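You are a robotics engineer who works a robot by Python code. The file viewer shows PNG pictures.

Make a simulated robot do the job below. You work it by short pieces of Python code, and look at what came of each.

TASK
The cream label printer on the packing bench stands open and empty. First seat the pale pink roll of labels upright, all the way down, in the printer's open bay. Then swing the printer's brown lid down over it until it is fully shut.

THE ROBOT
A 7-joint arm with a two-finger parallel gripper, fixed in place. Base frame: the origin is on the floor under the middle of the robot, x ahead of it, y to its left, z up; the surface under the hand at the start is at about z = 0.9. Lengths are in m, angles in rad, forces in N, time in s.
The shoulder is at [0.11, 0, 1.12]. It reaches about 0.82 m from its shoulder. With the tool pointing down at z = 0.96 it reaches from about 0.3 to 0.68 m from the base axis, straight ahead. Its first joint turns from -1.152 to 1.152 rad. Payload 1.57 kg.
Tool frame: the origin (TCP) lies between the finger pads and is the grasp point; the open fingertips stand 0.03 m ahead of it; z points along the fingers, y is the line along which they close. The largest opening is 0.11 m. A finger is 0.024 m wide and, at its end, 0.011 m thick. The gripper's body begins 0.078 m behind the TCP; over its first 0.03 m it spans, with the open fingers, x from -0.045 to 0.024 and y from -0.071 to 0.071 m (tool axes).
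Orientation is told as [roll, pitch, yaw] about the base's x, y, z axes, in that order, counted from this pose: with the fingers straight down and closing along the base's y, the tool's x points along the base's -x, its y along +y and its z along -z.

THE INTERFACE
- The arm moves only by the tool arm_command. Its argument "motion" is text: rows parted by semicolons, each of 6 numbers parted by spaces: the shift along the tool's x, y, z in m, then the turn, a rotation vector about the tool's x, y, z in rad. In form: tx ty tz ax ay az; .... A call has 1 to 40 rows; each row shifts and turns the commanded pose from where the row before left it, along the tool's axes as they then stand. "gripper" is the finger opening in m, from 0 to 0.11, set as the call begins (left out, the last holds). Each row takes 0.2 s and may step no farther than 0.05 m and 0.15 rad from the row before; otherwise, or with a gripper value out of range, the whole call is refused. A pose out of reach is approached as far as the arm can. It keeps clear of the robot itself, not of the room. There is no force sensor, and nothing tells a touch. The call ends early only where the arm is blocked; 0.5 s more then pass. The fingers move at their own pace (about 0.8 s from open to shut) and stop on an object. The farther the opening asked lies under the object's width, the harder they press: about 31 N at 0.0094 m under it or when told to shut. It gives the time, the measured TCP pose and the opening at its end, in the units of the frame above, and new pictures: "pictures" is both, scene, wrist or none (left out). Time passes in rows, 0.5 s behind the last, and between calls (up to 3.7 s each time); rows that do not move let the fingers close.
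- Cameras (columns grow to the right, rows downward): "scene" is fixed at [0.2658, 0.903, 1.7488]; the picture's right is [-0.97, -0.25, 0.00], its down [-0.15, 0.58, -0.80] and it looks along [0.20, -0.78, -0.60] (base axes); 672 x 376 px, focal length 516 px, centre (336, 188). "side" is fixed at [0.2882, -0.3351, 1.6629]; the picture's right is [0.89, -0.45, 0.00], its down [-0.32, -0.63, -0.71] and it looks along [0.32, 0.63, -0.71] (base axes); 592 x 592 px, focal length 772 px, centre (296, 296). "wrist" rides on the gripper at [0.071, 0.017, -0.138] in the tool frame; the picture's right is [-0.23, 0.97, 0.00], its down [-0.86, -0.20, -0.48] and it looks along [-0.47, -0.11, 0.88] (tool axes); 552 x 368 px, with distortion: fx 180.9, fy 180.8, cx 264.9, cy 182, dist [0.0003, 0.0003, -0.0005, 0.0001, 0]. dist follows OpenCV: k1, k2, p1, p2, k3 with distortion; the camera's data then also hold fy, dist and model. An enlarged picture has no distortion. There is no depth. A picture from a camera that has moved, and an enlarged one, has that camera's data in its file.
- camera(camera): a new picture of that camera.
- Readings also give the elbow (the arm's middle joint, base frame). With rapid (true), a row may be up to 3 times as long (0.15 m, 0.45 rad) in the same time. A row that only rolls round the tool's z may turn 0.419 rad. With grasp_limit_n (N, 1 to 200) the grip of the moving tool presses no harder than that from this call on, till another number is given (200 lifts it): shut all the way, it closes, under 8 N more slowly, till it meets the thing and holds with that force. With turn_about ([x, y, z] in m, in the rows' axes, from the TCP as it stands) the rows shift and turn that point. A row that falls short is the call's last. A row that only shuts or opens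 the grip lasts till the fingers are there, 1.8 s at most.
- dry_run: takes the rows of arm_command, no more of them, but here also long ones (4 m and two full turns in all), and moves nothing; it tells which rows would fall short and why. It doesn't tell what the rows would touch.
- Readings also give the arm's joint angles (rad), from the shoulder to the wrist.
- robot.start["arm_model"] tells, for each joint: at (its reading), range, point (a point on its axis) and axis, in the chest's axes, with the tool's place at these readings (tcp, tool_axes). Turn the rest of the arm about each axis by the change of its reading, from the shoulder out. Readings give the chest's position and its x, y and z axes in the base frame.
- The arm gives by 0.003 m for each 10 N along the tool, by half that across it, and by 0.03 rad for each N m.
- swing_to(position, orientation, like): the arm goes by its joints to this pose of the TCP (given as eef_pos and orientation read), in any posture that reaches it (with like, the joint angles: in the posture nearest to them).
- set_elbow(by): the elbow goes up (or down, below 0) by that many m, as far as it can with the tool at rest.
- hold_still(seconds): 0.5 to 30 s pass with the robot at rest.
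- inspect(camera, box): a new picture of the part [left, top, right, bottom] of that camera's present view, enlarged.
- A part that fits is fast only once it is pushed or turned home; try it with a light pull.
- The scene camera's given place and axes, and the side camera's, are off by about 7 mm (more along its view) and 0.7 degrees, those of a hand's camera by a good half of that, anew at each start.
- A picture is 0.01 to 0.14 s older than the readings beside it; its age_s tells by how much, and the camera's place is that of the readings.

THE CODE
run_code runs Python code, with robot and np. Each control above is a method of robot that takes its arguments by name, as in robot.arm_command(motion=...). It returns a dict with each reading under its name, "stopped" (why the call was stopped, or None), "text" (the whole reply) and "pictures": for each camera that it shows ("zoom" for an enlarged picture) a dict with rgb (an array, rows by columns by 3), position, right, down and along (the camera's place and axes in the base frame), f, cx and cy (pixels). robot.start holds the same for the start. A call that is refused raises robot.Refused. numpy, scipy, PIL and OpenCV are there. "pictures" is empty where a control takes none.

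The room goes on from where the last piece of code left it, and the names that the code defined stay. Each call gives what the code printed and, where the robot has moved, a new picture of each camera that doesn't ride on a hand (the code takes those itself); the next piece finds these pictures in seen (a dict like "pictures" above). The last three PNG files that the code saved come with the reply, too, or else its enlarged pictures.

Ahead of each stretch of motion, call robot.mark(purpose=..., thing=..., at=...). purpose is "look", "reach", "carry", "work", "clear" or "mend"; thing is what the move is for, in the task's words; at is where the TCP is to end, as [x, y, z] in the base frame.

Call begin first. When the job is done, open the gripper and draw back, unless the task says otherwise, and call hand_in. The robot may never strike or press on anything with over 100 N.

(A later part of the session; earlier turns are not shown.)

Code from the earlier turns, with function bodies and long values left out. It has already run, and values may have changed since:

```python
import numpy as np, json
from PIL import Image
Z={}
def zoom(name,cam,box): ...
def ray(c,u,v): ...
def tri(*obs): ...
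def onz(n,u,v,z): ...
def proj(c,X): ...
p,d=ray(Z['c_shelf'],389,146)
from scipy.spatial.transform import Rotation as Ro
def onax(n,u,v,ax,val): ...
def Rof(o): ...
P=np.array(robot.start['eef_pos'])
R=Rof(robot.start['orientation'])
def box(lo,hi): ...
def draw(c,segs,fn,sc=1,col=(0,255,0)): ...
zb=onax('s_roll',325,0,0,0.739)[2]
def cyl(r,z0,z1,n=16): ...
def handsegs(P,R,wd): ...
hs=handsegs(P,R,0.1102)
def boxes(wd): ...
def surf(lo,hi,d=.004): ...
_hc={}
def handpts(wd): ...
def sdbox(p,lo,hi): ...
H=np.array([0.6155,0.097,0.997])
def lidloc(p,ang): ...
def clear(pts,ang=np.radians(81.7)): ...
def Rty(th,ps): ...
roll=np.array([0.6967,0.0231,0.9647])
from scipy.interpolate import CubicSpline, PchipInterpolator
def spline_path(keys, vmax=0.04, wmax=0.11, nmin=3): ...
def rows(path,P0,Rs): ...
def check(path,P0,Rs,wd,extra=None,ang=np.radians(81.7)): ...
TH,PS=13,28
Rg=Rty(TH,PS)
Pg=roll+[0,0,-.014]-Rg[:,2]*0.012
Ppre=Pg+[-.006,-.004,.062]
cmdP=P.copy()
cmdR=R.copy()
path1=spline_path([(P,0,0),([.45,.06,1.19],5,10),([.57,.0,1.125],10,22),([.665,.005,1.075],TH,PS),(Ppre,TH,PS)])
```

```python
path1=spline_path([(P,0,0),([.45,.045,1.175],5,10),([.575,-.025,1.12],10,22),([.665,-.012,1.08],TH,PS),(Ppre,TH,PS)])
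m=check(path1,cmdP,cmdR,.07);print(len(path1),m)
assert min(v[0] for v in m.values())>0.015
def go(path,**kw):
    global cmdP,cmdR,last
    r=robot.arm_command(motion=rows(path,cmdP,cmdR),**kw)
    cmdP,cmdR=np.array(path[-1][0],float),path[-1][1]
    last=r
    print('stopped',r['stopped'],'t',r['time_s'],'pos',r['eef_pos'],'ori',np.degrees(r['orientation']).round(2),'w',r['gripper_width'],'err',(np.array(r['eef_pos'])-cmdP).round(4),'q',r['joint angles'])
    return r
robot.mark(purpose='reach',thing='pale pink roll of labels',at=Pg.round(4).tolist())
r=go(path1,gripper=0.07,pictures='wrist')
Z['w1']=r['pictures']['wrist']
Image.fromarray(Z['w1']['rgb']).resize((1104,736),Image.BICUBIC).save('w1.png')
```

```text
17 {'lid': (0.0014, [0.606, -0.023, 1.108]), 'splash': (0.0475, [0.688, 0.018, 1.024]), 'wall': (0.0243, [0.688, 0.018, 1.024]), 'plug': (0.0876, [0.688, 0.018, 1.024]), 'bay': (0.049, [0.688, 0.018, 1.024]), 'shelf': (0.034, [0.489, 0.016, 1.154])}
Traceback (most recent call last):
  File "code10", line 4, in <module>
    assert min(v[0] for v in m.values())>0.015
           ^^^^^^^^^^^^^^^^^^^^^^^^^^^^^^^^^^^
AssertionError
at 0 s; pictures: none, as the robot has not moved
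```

```python
path1=spline_path([(P,0,0),([.45,.045,1.18],5,10),([.58,-.03,1.135],10,22),([.662,-.02,1.10],TH,PS),(Ppre,TH,PS)])
m=check(path1,cmdP,cmdR,.07);print(len(path1),m)
assert min(v[0] for v in m.values())>0.015
def go(path,**kw):
    global cmdP,cmdR,last
    r=robot.arm_command(motion=rows(path,cmdP,cmdR),**kw)
    cmdP,cmdR=np.array(path[-1][0],float),path[-1][1]
    last=r
    print('stopped',r['stopped'],'t',r['time_s'],'pos',r['eef_pos'],'ori',np.degrees(r['orientation']).round(2),'w',r['gripper_width'],'err',(np.array(r['eef_pos'])-cmdP).round(4),'q',r['joint angles'])
    return r
d=robot.dry_run(motion=rows(path1,cmdP,cmdR))['text'];print(d)
assert 'every row is in reach' in d
robot.mark(purpose='reach',thing='pale pink roll of labels',at=Pg.round(4).tolist())
r=go(path1,gripper=0.07,pictures='wrist')
Z['w1']=r['pictures']['wrist']
Image.fromarray(Z['w1']['rgb']).resize((1104,736),Image.BICUBIC).save('w1.png')
```

```text
17 {'lid': (0.0134, [0.629, -0.026, 1.118]), 'splash': (0.0475, [0.688, 0.018, 1.024]), 'wall': (0.0243, [0.688, 0.018, 1.024]), 'plug': (0.0876, [0.688, 0.018, 1.024]), 'bay': (0.049, [0.688, 0.018, 1.024]), 'shelf': (0.024, [0.504, 0.004, 1.158])}
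Traceback (most recent call last):
  File "code11", line 4, in <module>
    assert min(v[0] for v in m.values())>0.015
           ^^^^^^^^^^^^^^^^^^^^^^^^^^^^^^^^^^^
AssertionError
at 0 s; pictures: none, as the robot has not moved
```

```python
path1=spline_path([(P,0,0),([.45,.035,1.175],5,10),([.58,-.05,1.125],10,22),([.662,-.035,1.09],TH,PS),(Ppre,TH,PS)])
m=check(path1,cmdP,cmdR,.07);print(len(path1),m)
def go(path,**kw):
    global cmdP,cmdR,last
    r=robot.arm_command(motion=rows(path,cmdP,cmdR),**kw)
    cmdP,cmdR=np.array(path[-1][0],float),path[-1][1]
    last=r
    print('stopped',r['stopped'],'t',r['time_s'],'pos',r['eef_pos'],'ori',np.degrees(r['orientation']).round(2),'w',r['gripper_width'],'err',(np.array(r['eef_pos'])-cmdP).round(4),'q',r['joint angles'])
    return r
assert min(v[0] for v in m.values())>0.015
d=robot.dry_run(motion=rows(path1,cmdP,cmdR))['text'];print(d)
assert 'every row is in reach' in d
robot.mark(purpose='reach',thing='pale pink roll of labels',at=Pg.round(4).tolist())
r=go(path1,gripper=0.07,pictures='wrist')
Z['w1']=r['pictures']['wrist']
Image.fromarray(Z['w1']['rgb']).resize((1104,736),Image.BICUBIC).save('w1.png')
```

```text
17 {'lid': (0.0254, [0.616, -0.047, 1.112]), 'splash': (0.0475, [0.688, 0.018, 1.024]), 'wall': (0.0243, [0.688, 0.018, 1.024]), 'plug': (0.0876, [0.688, 0.018, 1.024]), 'bay': (0.049, [0.688, 0.018, 1.024]), 'shelf': (0.031, [0.5, -0.009, 1.152])}
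every row is in reach
stopped None t 3.9 pos [0.6882, 0.0177, 1.0235] ori [  0.   -12.95  27.85] w 0.0702 err [-0.0001 -0.0001 -0.0009] q [-0.073, 0.944, -0.002, 0.888, 0.103, 1.105, -0.452]
at 4 s; pictures: scene, side, w1.png
```

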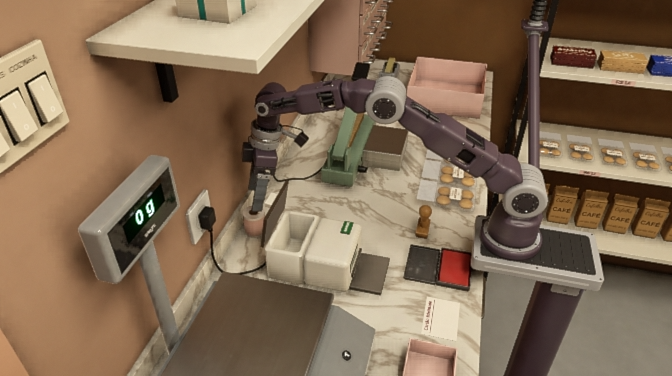

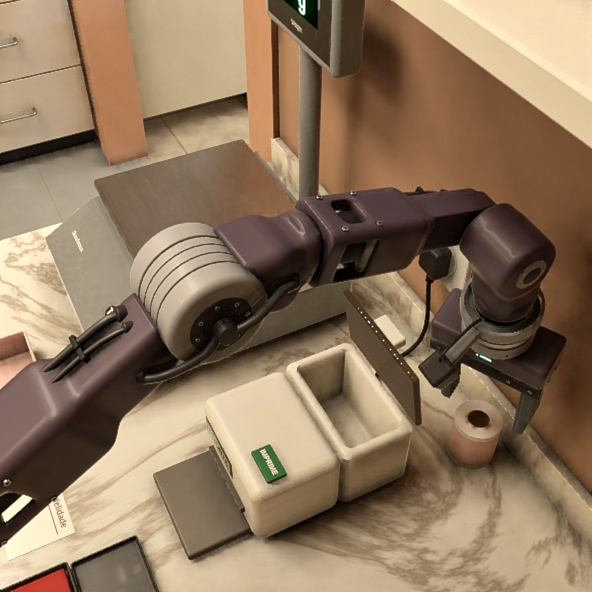

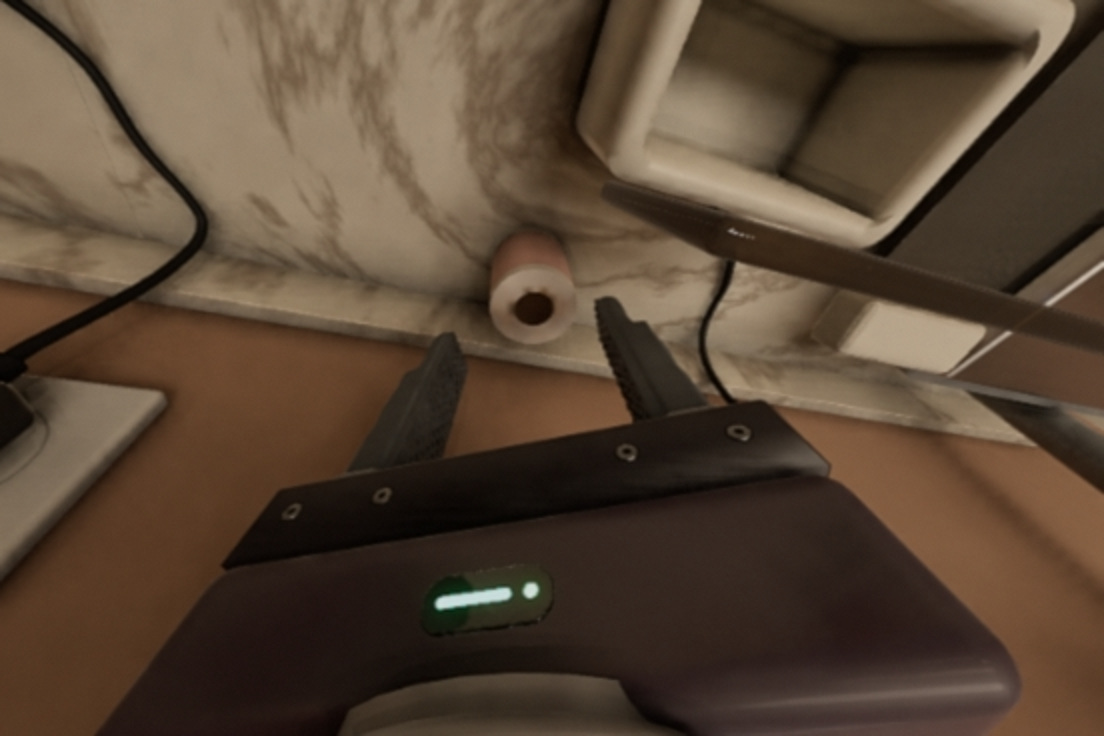

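```python
Pm=np.array(last['eef_pos']);Rm=Rof(last['orientation'])
zoom('w1z','wrist',[195,95,335,195]);zoom('s1z','side',[425,355,555,485]);zoom('c1z','scene',[215,160,315,240])
def circ(c,r,n=32):
    p=[np.array(c)+[r*np.cos(a),r*np.sin(a),0] for a in np.linspace(0,2*np.pi,n+1)]
    return list(zip(p[:-1],p[1:]))
def tipsegs(P,R,wd):
    return [(P+R@a,P+R@b) for a,b in box(*boxes(wd)[0])+box(*boxes(wd)[1])]
sg=tipsegs(Pm,Rm,.0702)+circ(roll,.026)+circ(roll-[0,0,.061],.026)
draw('w1z',sg,'o1.png',2);draw('s1z',sg,'o2.png',2);draw('c1z',sg,'o3.png',2)
print(onz('w1',267,154.3,.9647),tri(('w1',267,154.3),('s_roll',318,230),('c_roll',172.5,250.5)))
```

```text
[0.6983 0.0266 0.9647] (array([0.6967, 0.0244, 0.9656]), [0.002, 0.0018, 0.0004])
at 4 s; pictures: o1.png, o2.png, o3.png
```

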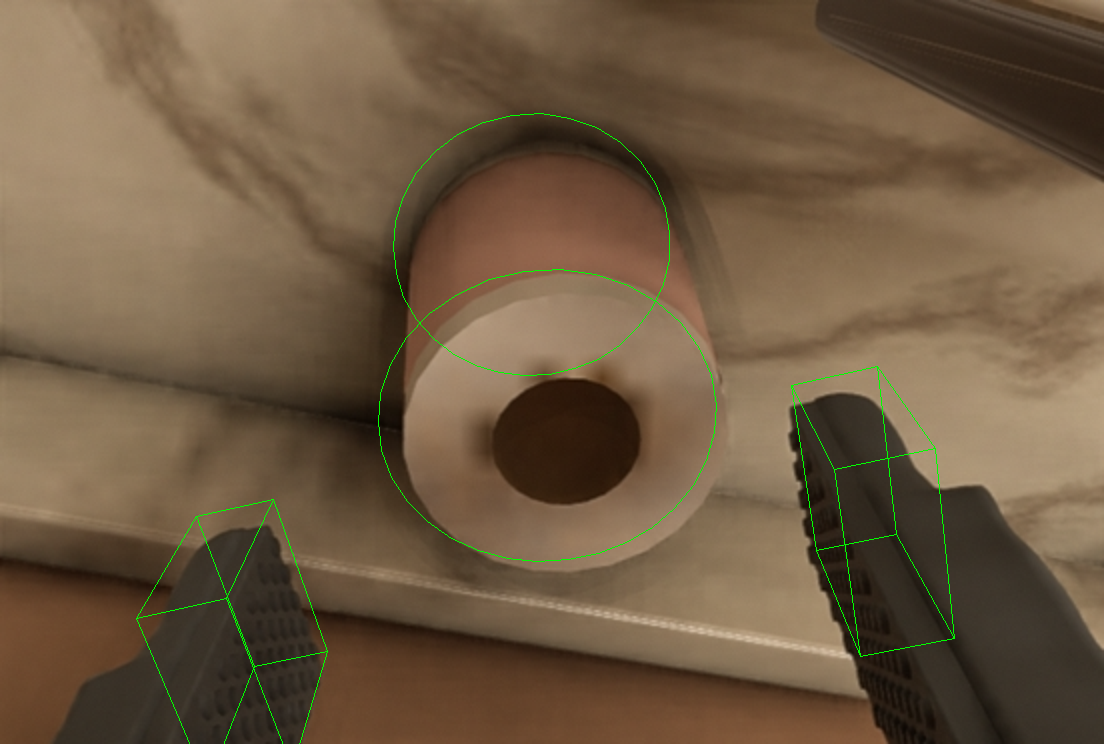

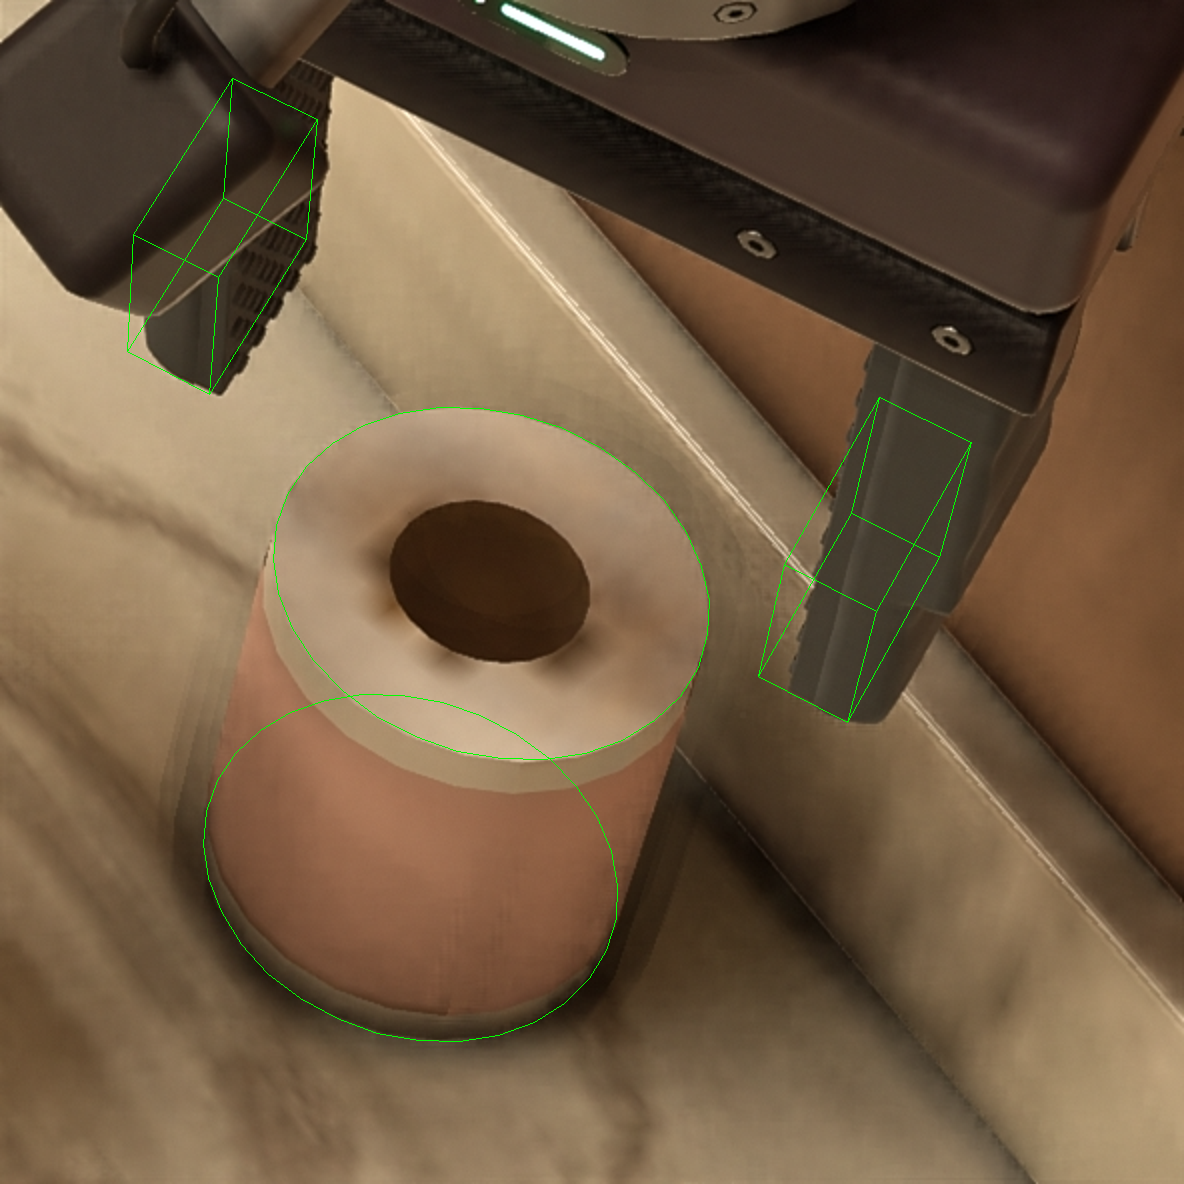

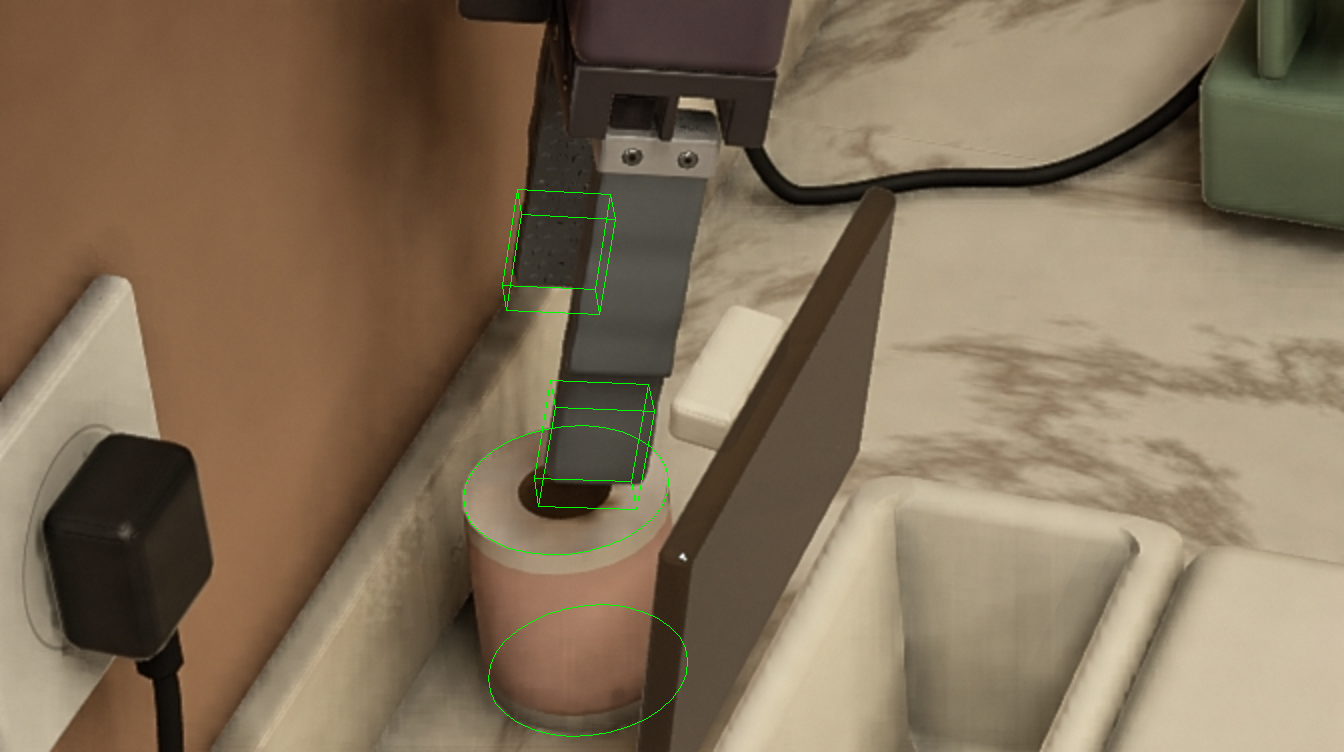

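```python
P0m,R0m=P.copy(),R.copy();P1m,R1m=Pm.copy(),Rm.copy()
zoom('w1a','wrist',[280,0,552,181]);zoom('w1b','wrist',[110,140,410,340]);zoom('w1c','wrist',[400,110,520,190])
for n in ('w1a','w1b','w1c'):
    im=Image.fromarray(Z[n]['rgb']);im.resize((im.width*2,im.height*2),Image.BICUBIC).save(n+'.png')
```

```text
at 4 s; pictures: w1a.png, w1b.png, w1c.png
```

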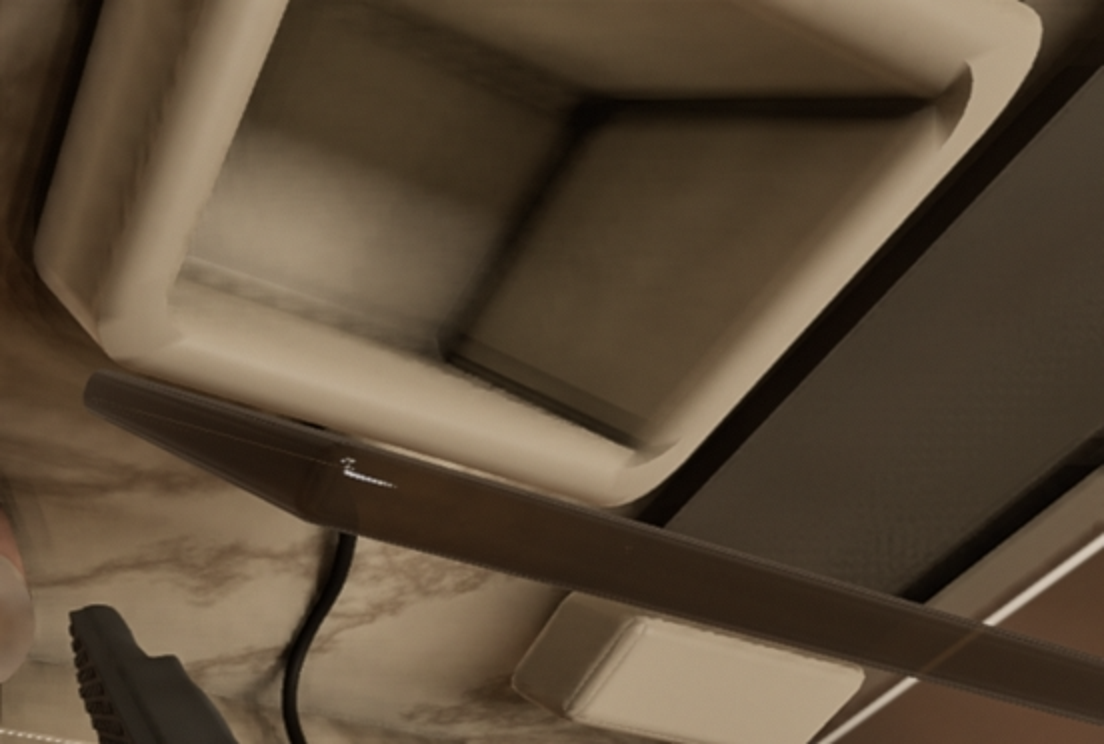

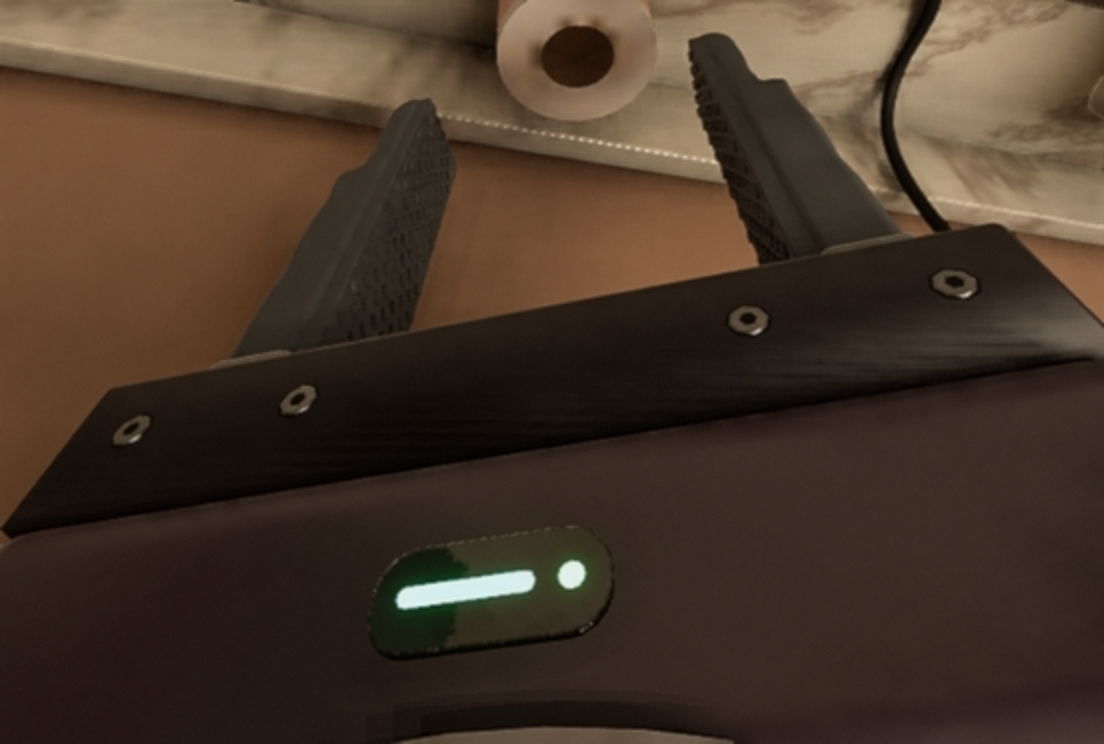

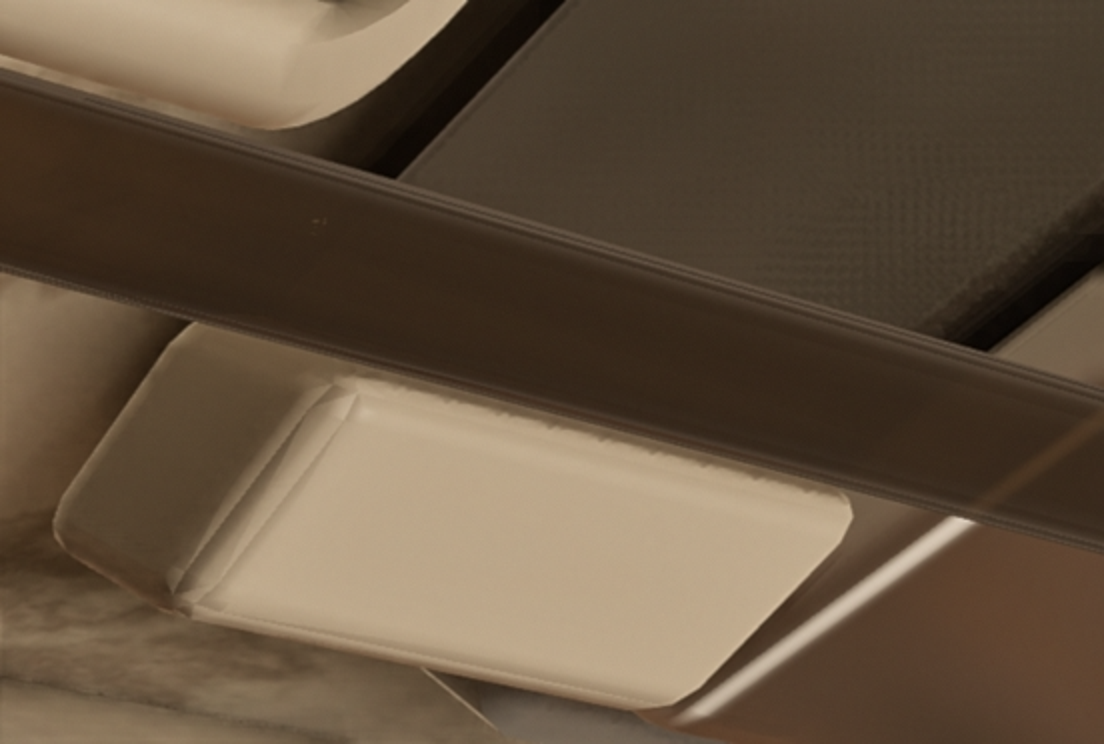

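```python
im=Image.fromarray(Z['w0']['rgb']).crop((190,20,330,230)).resize((700,1050),Image.BICUBIC);im.save('w0crop.png')
zoom('s_btn','side',[140,400,340,600-8])
zoom('c_btn','scene',[320,205,480,300])
```

```text
at 4 s; pictures: w0crop.png, s_btn.png, c_btn.png
```

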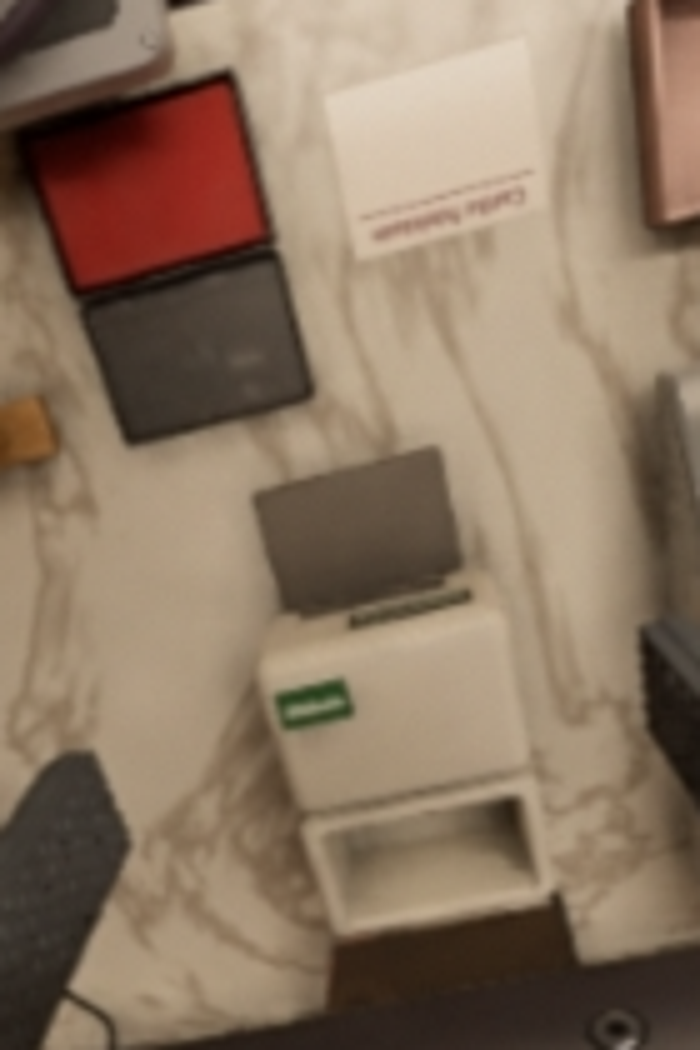

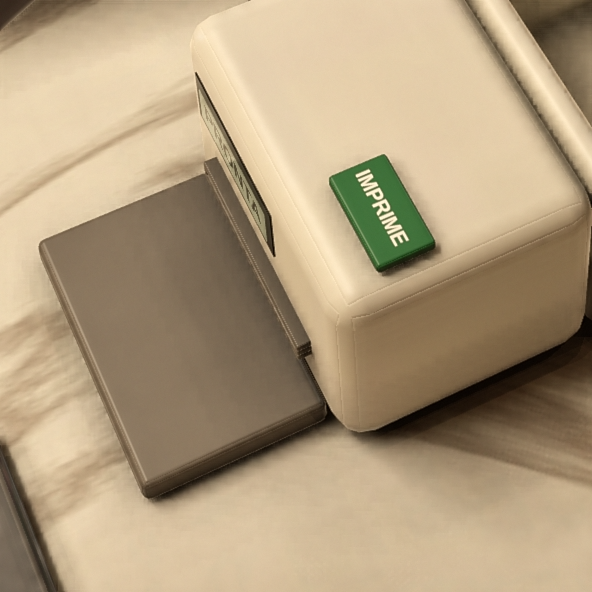

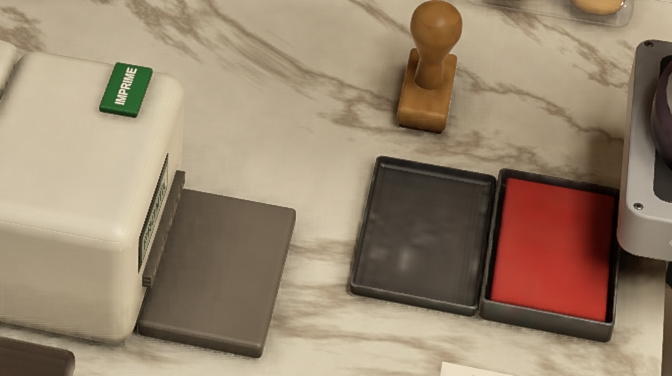

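```python
from scipy.optimize import least_squares
def camof(n): return 'wrist' if n[0]=='w' else ('side' if n[0]=='s' and n!='scene' or n=='z1' else 'scene')
def corr(n,x):
    c=dict(Z[n]);i={'side':0,'scene':6,'wrist':12}[camof(n)]
    B=np.c_[c['right'],c['down'],c['along']]
    c['position']=c['position']+B@x[i:i+3];B2=B@Ro.from_rotvec(x[i+3:i+6]).as_matrix()
    c['right'],c['down'],c['along']=B2.T
    return c
w0c=lambda u,v:('w0',190+u/5,20+v/5,.6)
S={ # static points: (picture,u,v,sigma px)
'roll':[('s_roll',318,230,1.5),('c_roll',172.5,250.5,1.5),('w1z',283,220.5,1.5)],
'btn':[('s_btn',382,209,1.5),('c_bay',490.5,113.5,1.5),w0c(314,705)],
'tab-y':[('s_lid',376,232,3),('c_roll',281,137,3),('w1c',95,302,4)],
'tab+y':[('s_lid',299,140,3),('c_roll',242,197,3),('w1c',336,351,4)],
'lidtop-y':[('s_lid',420,397,4),('c_roll',372,65,4),('w1a',166,243,4)],
'lidtop+y':[('s_lid',146,44,4),('c_roll',243,292,4)],
'lidbot-y':[('s_lid',428,570,5),('w1a',46,195,3)],
'b++':[('s_bay',277,58,5),('c_bay',168,195,5),('w1a',326,227,4)],
'b-+':[('s_bay',88,135,5),('c_bay',288,219,5),('w1a',481,44,5)],
'b--':[('s_bay',295,448,5),('c_bay',357,72,5)],
'b+-':[('s_bay',497,358,5),('c_bay',247,57,5),('w1a',85,165,4)],
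'f++':[('s_bay',265,238,6),('w1a',220,175,4)],
'f-+':[('w1a',292,53,4)],
'tray-':[('s_btn',144,483,2.5),('c_btn',295,209,2),w0c(254,494)],
'tray+':[('s_btn',40,243,2.5),('c_btn',261,348,2),w0c(440,447)],
'card-':[('side',74.5,532,.7),('scene',426,296.5,.7),w0c(358,259)],
'card+':[('side',52,461,.7),('scene',422.5,335,.7),w0c(546,206)],
'T':[('s_fing',248,563,2),('scene',347,355,.6),('w0',364.5,102,.6)],
}
del S['f-+']
poses={0:(P0m,R0m,.1102),1:(P1m,R1m,.0702)}
# hand points: (pose, kind, sx, sy, picture,u,v,sigma)
HP=[(0,'fs',-1,1,'c_fing',306,111,1),(0,'fs',1,1,'c_fing',338,115,1),(0,'fs',1,-1,'s_fing',246,162,2),(0,'fs',-1,-1,'s_fing',320,141,2),
(1,'fs',-1,1,'c1z',315.5,78,1),(1,'fs',1,1,'c1z',344,79.5,1),
(1,'b1',1,-1,'s1z',378,122,1.5),(1,'b2',1,-1,'s1z',475.5,170,1.5),
(1,'b2',1,-1,'w1b',65.5,215,1),(1,'b1',1,-1,'w1b',149,200,1),(1,'b1',1,1,'w1b',374,160,1),(1,'b2',1,1,'w1b',477.5,141.5,1),
(1,'tip',1,1,'w1z',397,201,3),(1,'tip',1,-1,'w1z',135,264,3),(1,'tip',1,1,'s1z',110,197,3),(1,'tip',-1,-1,'c1z',259,142,3),(0,'tip',1,1,'s_fing',127,212,4),(0,'tip',1,-1,'c_fing',378,178,3)]
names=list(S)
def hpt(kind,sx,sy,wd,h):
    if kind=='fs': return np.array([sx*h[0],sy*(wd/2+h[1]),h[2]])
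    if kind=='b1': return np.array([h[3],sy*h[4],h[6]])
    if kind=='b2': return np.array([h[3],sy*h[5],h[6]])
    if kind=='tip': return np.array([sx*h[7],sy*(wd/2+h[8]),h[9]])
h0=np.array([.007,.016,-.07,.022,.02,.04,-.088,.011,.0005,.029]);hsig=np.array([.005,.005,.02,.002,.01,.01,.01,.001,.0007,.001])
def res(x):
    r=[];h=x[18:28];X=x[28:].reshape(-1,3);cc={}
    def C(n):
        if n not in cc: cc[n]=corr(n,x)
        return cc[n]
    for k,nm in enumerate(names):
        for n,u,v,s in S[nm]: r+=list((proj(C(n),X[k])-[u,v])/s)
    for po,kind,sx,sy,n,u,v,s in HP:
        p,rr,wd=poses[po];r+=list((proj(C(n),p+rr@hpt(kind,sx,sy,wd,h))-[u,v])/s)
    sg=np.r_[[.004,.004,.007,.007,.007,.007]*2,[.0025,.0025,.004,.004,.004,.004]]
    return np.r_[r,x[:18]/sg,(h-h0)/hsig]
x0=np.r_[np.zeros(18),h0,np.concatenate([tri(*[o[:3] for o in S[n]])[0] for n in names])]
sol=least_squares(res,x0,loss='soft_l1',x_scale=.001);xs=sol.x
cov=np.linalg.inv(sol.jac.T@sol.jac);sd=np.sqrt(np.diag(cov))
np.set_printoptions(suppress=True,precision=4,linewidth=160)
print(xs[:18].reshape(3,6),xs[18:28],sol.cost)
for k,n in enumerate(names): print(n,xs[28+3*k:31+3*k],sd[28+3*k:31+3*k])
print(sol.fun.round(1))
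```

```text
[[ 0.0002  0.0008  0.0098 -0.0006 -0.0006 -0.0053]
 [ 0.001  -0.006  -0.0029 -0.009  -0.0027 -0.003 ]
 [ 0.0005 -0.0022 -0.0019 -0.0003  0.0003  0.0052]] [ 0.0066  0.0155 -0.071   0.0227  0.0252  0.046  -0.0866  0.0118  0.0007  0.0289] 13.29176545507293
roll [0.6983 0.0275 0.9602] [0.0008 0.0005 0.0015]
btn [0.4602 0.0605 0.9936] [0.0007 0.0008 0.0016]
tab-y [0.6239 0.0824 1.0743] [0.0007 0.001  0.0015]
tab+y [0.6236 0.1191 1.0744] [0.0007 0.001  0.0014]
lidtop-y [0.6051 0.033  1.0744] [0.0008 0.001  0.0018]
lidtop+y [0.6049 0.1677 1.0746] [0.0011 0.0013 0.0018]
lidbot-y [0.62   0.0337 0.991 ] [0.002  0.0025 0.0058]
b++ [0.603  0.1592 0.9892] [0.0013 0.0019 0.0024]
b-+ [0.5413 0.1586 0.988 ] [0.001  0.0017 0.0021]
b-- [0.5413 0.0411 0.9897] [0.0016 0.0018 0.003 ]
b+- [0.6054 0.0437 0.987 ] [0.0018 0.0017 0.0031]
f++ [0.6012 0.1563 0.9092] [0.0022 0.0052 0.0074]
tray- [0.3612 0.0473 0.9105] [0.001  0.0012 0.0021]
tray+ [0.361  0.1546 0.9088] [0.001  0.0012 0.0021]
card- [0.2641 0.1314 0.8992] [0.0011 0.0013 0.0024]
card+ [0.264  0.2307 0.8961] [0.0012 0.0015 0.0025]
T [0.3861 0.3608 0.9642] [0.0011 0.0014 0.0022]
[ 0.2 -0.   0.5  0.2  0.1  0.2 -0.1  0.  -0.2 -0.  -0.2  0.1 -0.2  0.1 -0.9 -0.5  0.  -0.2  0.  -0.4  0.2 -0.1 -0.1 -0.1 -0.2 -0.7  0.1  0.  -0.4 -0.3 -0.
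  0.  -0.  -0.   0.3  0.1  0.3 -0.1  0.2 -0.1  0.9  0.3  0.   0.3  0.   0.2  0.   0.   0.1  0.2 -0.2  0.1 -0.5 -0.2  0.3 -0.6 -0.9  0.3 -0.3 -1.7 -0.  -0.1
 -0.1 -0.1 -0.2 -0.1 -0.1  0.2 -0.4  0.3 -0.1  0.  -0.2 -0.  -0.1 -0.   0.3 -0.3  1.5  0.3 -0.4  0.1 -0.5  0.5 -1.9 -0.4  0.8  0.   0.1  0.2  0.1 -0.1  0.6
  0.   0.4 -0.2  0.  -0.3 -0.2  0.2  0.3 -0.   0.1  0.2 -0.2  0.2 -0.1 -0.  -0.   0.1 -0.  -0.4  0.1 -0.2  0.2  0.2  0.1  0.5 -0.6  0.7 -0.7 -0.8  0.   0.
  0.1 -0.3  0.5 -0.2 -0.7  0.5  0.   0.2  1.4 -0.1 -0.1 -0.8  0.3 -1.5 -0.4 -1.3 -0.4 -0.4  0.2 -0.9 -0.5 -0.1  0.1  1.3 -0.1 -0.1 -0.   0.4  0.5  0.6  0.1
  0.8  0.3 -0.1]
at 4 s; pictures: none, as the robot has not moved
```

```python
roll=np.array([0.6983,0.0275,0.9602]);OFF=np.array([.0015,.0035,-.004])
_clear0=clear
def clear(pts,ang=np.radians(81.7)): return _clear0(pts-OFF,ang)
Pg=roll+[0,0,-.013]-Rg[:,2]*0.012
mid=Pg+[-.001,-.001,.036]
path2=spline_path([(cmdP,TH,PS),(mid,TH,PS),(Pg,TH,PS)],vmax=.016)
m=check(path2,cmdP,cmdR,.07);print(len(path2),Pg,m)
assert min(v[0] for v in m.values())>0.004
robot.mark(purpose='reach',thing='pale pink roll of labels',at=Pg.round(4).tolist())
r=go(path2)
assert r['stopped'] is None and np.linalg.norm(np.array(r['eef_pos'])-Pg)<.003
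r=go([(cmdP,cmdR)],gripper=0.0,grasp_limit_n=22,pictures='wrist')
def look(tag,wbox=[195,95,335,195]):
    zoom('w'+tag,'wrist',wbox)
Pm=np.array(last['eef_pos']);Rm=Rof(last['orientation'])
zoom('w2z','wrist',[195,115,345,215]);zoom('s2z','side',[395,345,545,495])
sg=tipsegs(Pm,Rm,last['gripper_width'])+circ(roll,.026)+circ(roll-[0,0,.06],.026)
draw(corr('w2z',xs),sg,'o1.png',2);draw(corr('s2z',xs),sg,'o2.png',1)
```

```text
6 [0.6959 0.0262 0.9589] {'lid': (0.0119, [0.696, 0.026, 0.963]), 'splash': (0.0061, [0.696, 0.026, 0.964]), 'wall': (0.0182, [0.696, 0.026, 0.964]), 'plug': (0.0841, [0.694, 0.024, 1.001]), 'bay': (0.0391, [0.696, 0.026, 0.959]), 'shelf': (0.156, [0.689, 0.018, 1.023])}
stopped None t 5.5 pos [0.696, 0.0247, 0.9578] ori [  0.   -13.06  27.85] w 0.0702 err [ 0.0001 -0.0015 -0.0011] q [-0.087, 1.047, -0.002, 0.929, 0.11, 0.96, -0.454]
stopped None t 6.7 pos [0.696, 0.0248, 0.9578] ori [  0.   -13.06  27.85] w 0.0502 err [ 0.0001 -0.0014 -0.0011] q [-0.087, 1.047, -0.002, 0.93, 0.11, 0.958, -0.454]
at 7 s; pictures: scene, side, s2z.png, o1.png, o2.png
```

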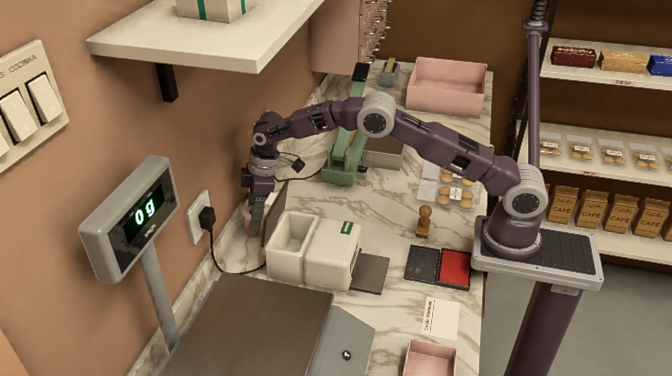

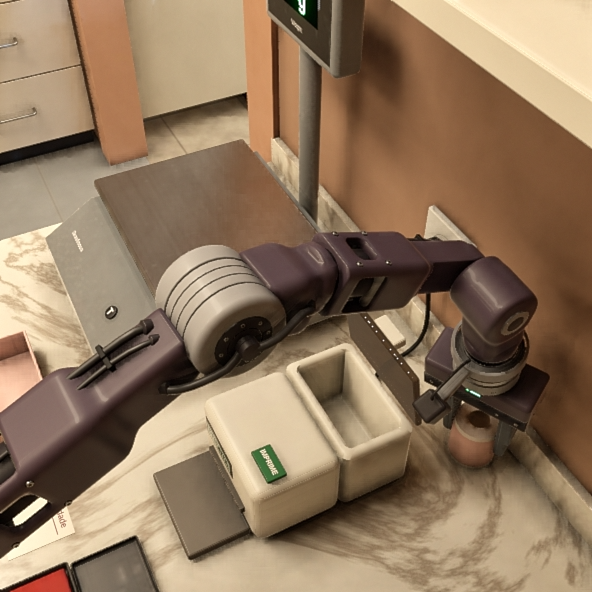

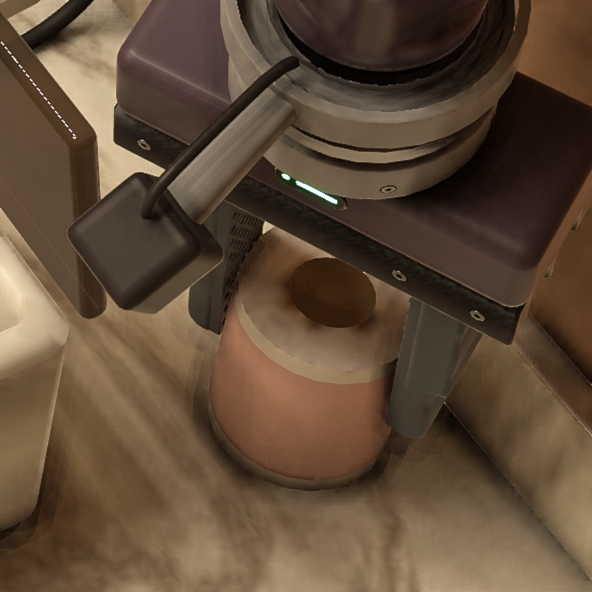

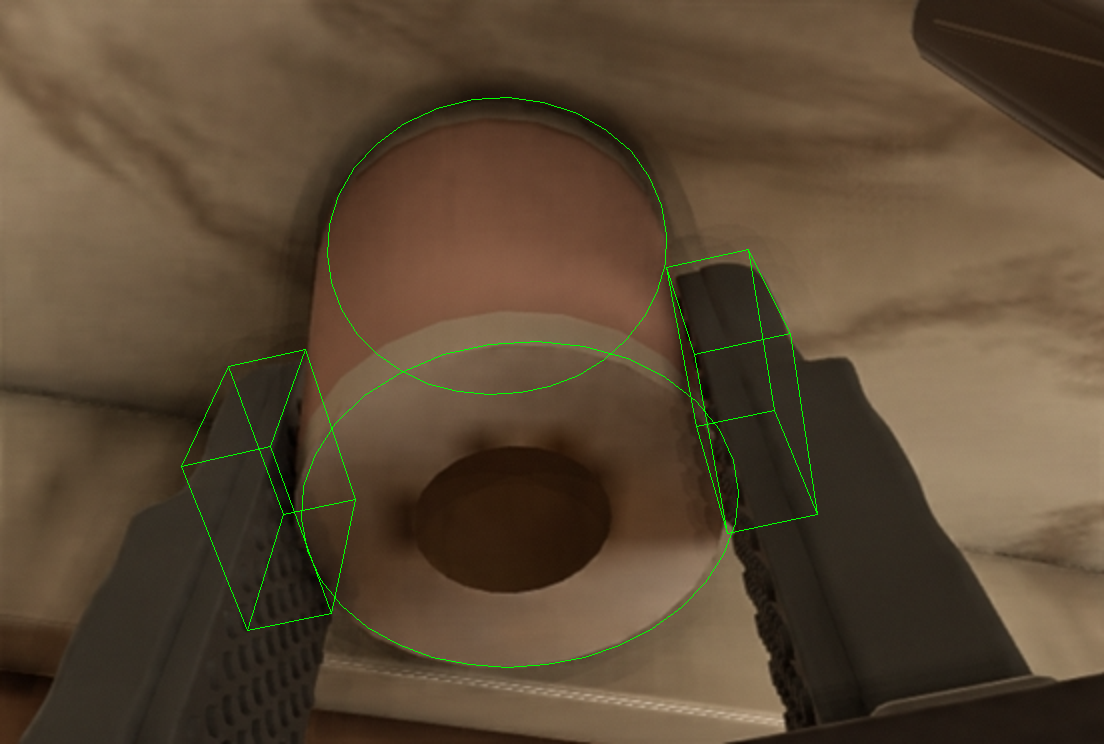

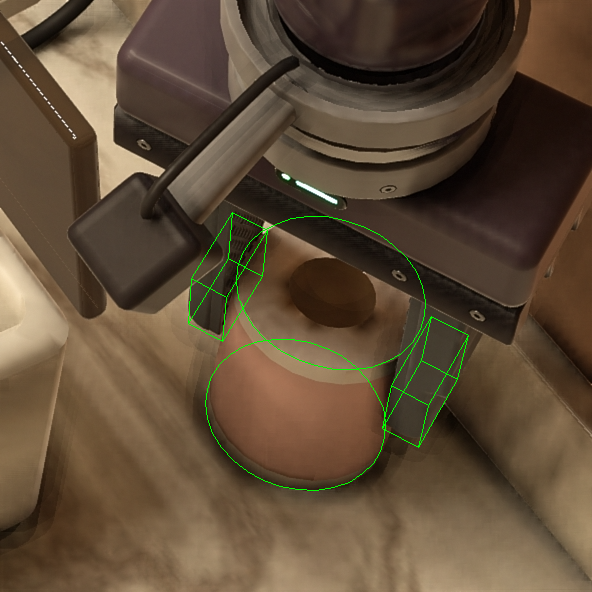

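```python
rt=Rm.T@(np.array([.6988,.0263,.9602])-Pm);ra=Rm.T@np.array([0,0,1.]);print(rt,ra)
a=np.linspace(0,2*np.pi,40,endpoint=False)
rollpts=np.vstack([np.c_[.026*np.cos(a),.026*np.sin(a),np.full(40,-z)] for z in np.linspace(0,.06,13)])@Rm+rt
Rp=Rty(TH,0);bay=np.array([.572,.1005])
off=Rp@rt;print(off)
Pabove=np.r_[bay-off[:2]+[-.002,0],1.06]
path3=spline_path([(cmdP,TH,PS),(cmdP+[-.004,-.006,.05],TH,PS),([.665,-.03,1.06],TH,24),([.605,-.042,1.075],TH,14),([.558,-.005,1.078],TH,5),([.556,.06,1.075],TH,0),(Pabove,TH,0)],vmax=.032)
m=check(path3,cmdP,cmdR,.051,rollpts);print(len(path3),Pabove,m)
for p,rr in path3: print(p,clear(np.vstack([handpts(.051),rollpts])@rr.T+p))
print(robot.dry_run(motion=rows(path3,cmdP,cmdR))['text'])
```

```text
[-0.0036  0.     -0.0016] [-0.226   0.     -0.9741]
[0.0032 0.     0.0024]
15 [0.5668 0.1005 1.06  ] {'lid': (0.0068, [0.567, 0.1, 1.06]), 'splash': (0.0106, [0.696, 0.026, 0.961]), 'wall': (0.0227, [0.696, 0.026, 0.961]), 'plug': (0.0844, [0.696, 0.026, 0.961]), 'bay': (0.0115, [0.567, 0.1, 1.06]), 'shelf': (0.101, [0.566, -0.02, 1.078])}
[0.6958 0.0261 0.967 ] {'lid': 0.0129, 'splash': 0.0107, 'wall': 0.0228, 'plug': 0.0846, 'bay': 0.045}
[0.6947 0.0245 0.9853] {'lid': 0.0212, 'splash': 0.0159, 'wall': 0.0238, 'plug': 0.0864, 'bay': 0.0476}
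[0.6912 0.0189 1.013 ] {'lid': 0.0233, 'splash': 0.0213, 'wall': 0.0274, 'plug': 0.0924, 'bay': 0.0507}
[ 0.6839 -0.      1.0356] {'lid': 0.0335, 'splash': 0.0405, 'wall': 0.0351, 'plug': 0.1094, 'bay': 0.0513}
[ 0.6727 -0.0223  1.0532] {'lid': 0.0366, 'splash': 0.0612, 'wall': 0.0471, 'plug': 0.1334, 'bay': 0.0551}
[ 0.6496 -0.0356  1.0664] {'lid': 0.0342, 'splash': 0.0864, 'wall': 0.0719, 'plug': 0.1557, 'bay': 0.054}
[ 0.6203 -0.041   1.073 ] {'lid': 0.0302, 'splash': 0.113, 'wall': 0.1027, 'plug': 0.1755, 'bay': 0.0528}
[ 0.5905 -0.0383  1.0762] {'lid': 0.0264, 'splash': 0.1395, 'wall': 0.1324, 'plug': 0.1866, 'bay': 0.0518}
[ 0.566  -0.0204  1.0776] {'lid': 0.0275, 'splash': 0.1617, 'wall': 0.1569, 'plug': 0.1858, 'bay': 0.0394}
[0.5572 0.0079 1.0778] {'lid': 0.0203, 'splash': 0.1697, 'wall': 0.1657, 'plug': 0.1708, 'bay': 0.0294}
[0.5562 0.0385 1.0766] {'lid': 0.0156, 'splash': 0.1701, 'wall': 0.1666, 'plug': 0.1521, 'bay': 0.028}
[0.5562 0.0652 1.0743] {'lid': 0.0155, 'splash': 0.1691, 'wall': 0.1666, 'plug': 0.139, 'bay': 0.0257}
[0.5604 0.0838 1.0682] {'lid': 0.0119, 'splash': 0.1629, 'wall': 0.1624, 'plug': 0.1285, 'bay': 0.0197}
[0.5646 0.0951 1.0628] {'lid': 0.0085, 'splash': 0.1569, 'wall': 0.1582, 'plug': 0.1214, 'bay': 0.0142}
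[0.5668 0.1005 1.06  ] {'lid': 0.0068, 'splash': 0.1539, 'wall': 0.156, 'plug': 0.1177, 'bay': 0.0115}
every row is in reach
at 7 s; pictures: scene, side
```

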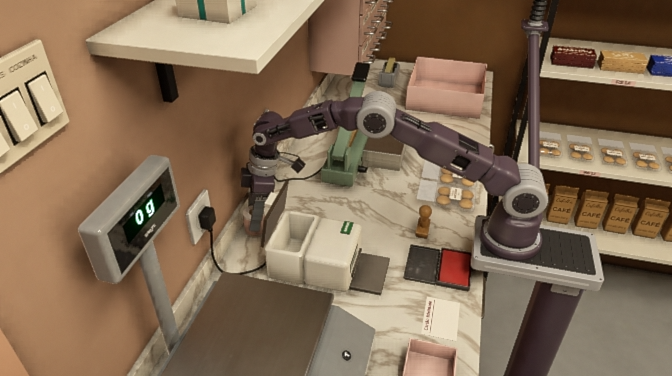

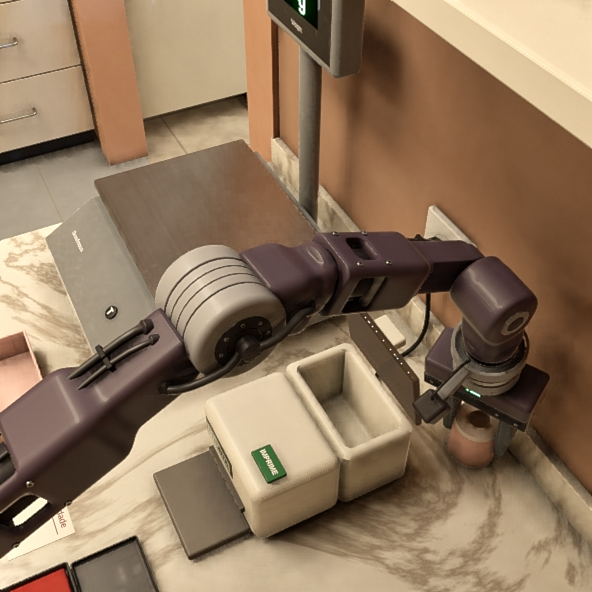

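```python
robot.mark(purpose='carry',thing="pale pink roll of labels into the printer's open bay",at=[0.5688,0.1005,0.966])
r=go(path3)
Pm=np.array(last['eef_pos']);Rm=Rof(last['orientation'])
zoom('w3z','wrist',[160,70,370,210]);zoom('s3z','side',[270,310,440,480]);zoom('c3z','scene',[240,175,350,265])
def rect(x0,x1,y0,y1,z):
    p=[np.array(q) for q in [(x0,y0,z),(x1,y0,z),(x1,y1,z),(x0,y1,z),(x0,y0,z)]];return list(zip(p[:-1],p[1:]))
top=Pm+Rm@rt
sg=circ(top,.026)+circ(top-[0,0,.06],.026)+rect(.542,.602,.043,.158,.986)+rect(.542,.602,.043,.158,.908)
draw(corr('w3z',xs),sg,'o1.png',2);draw(corr('s3z',xs),sg,'o2.png',2);draw(corr('c3z',xs),sg,'o3.png',2)
```

```text
stopped None t 10.2 pos [0.5679, 0.0993, 1.0601] ori [  0.11 -12.83  -0.11] w 0.0498 err [ 0.0011 -0.0012  0.0001] q [-0.541, 0.564, -0.297, 1.571, 0.126, 0.815, 0.232]
at 10 s; pictures: scene, side, o1.png, o2.png, o3.png
```

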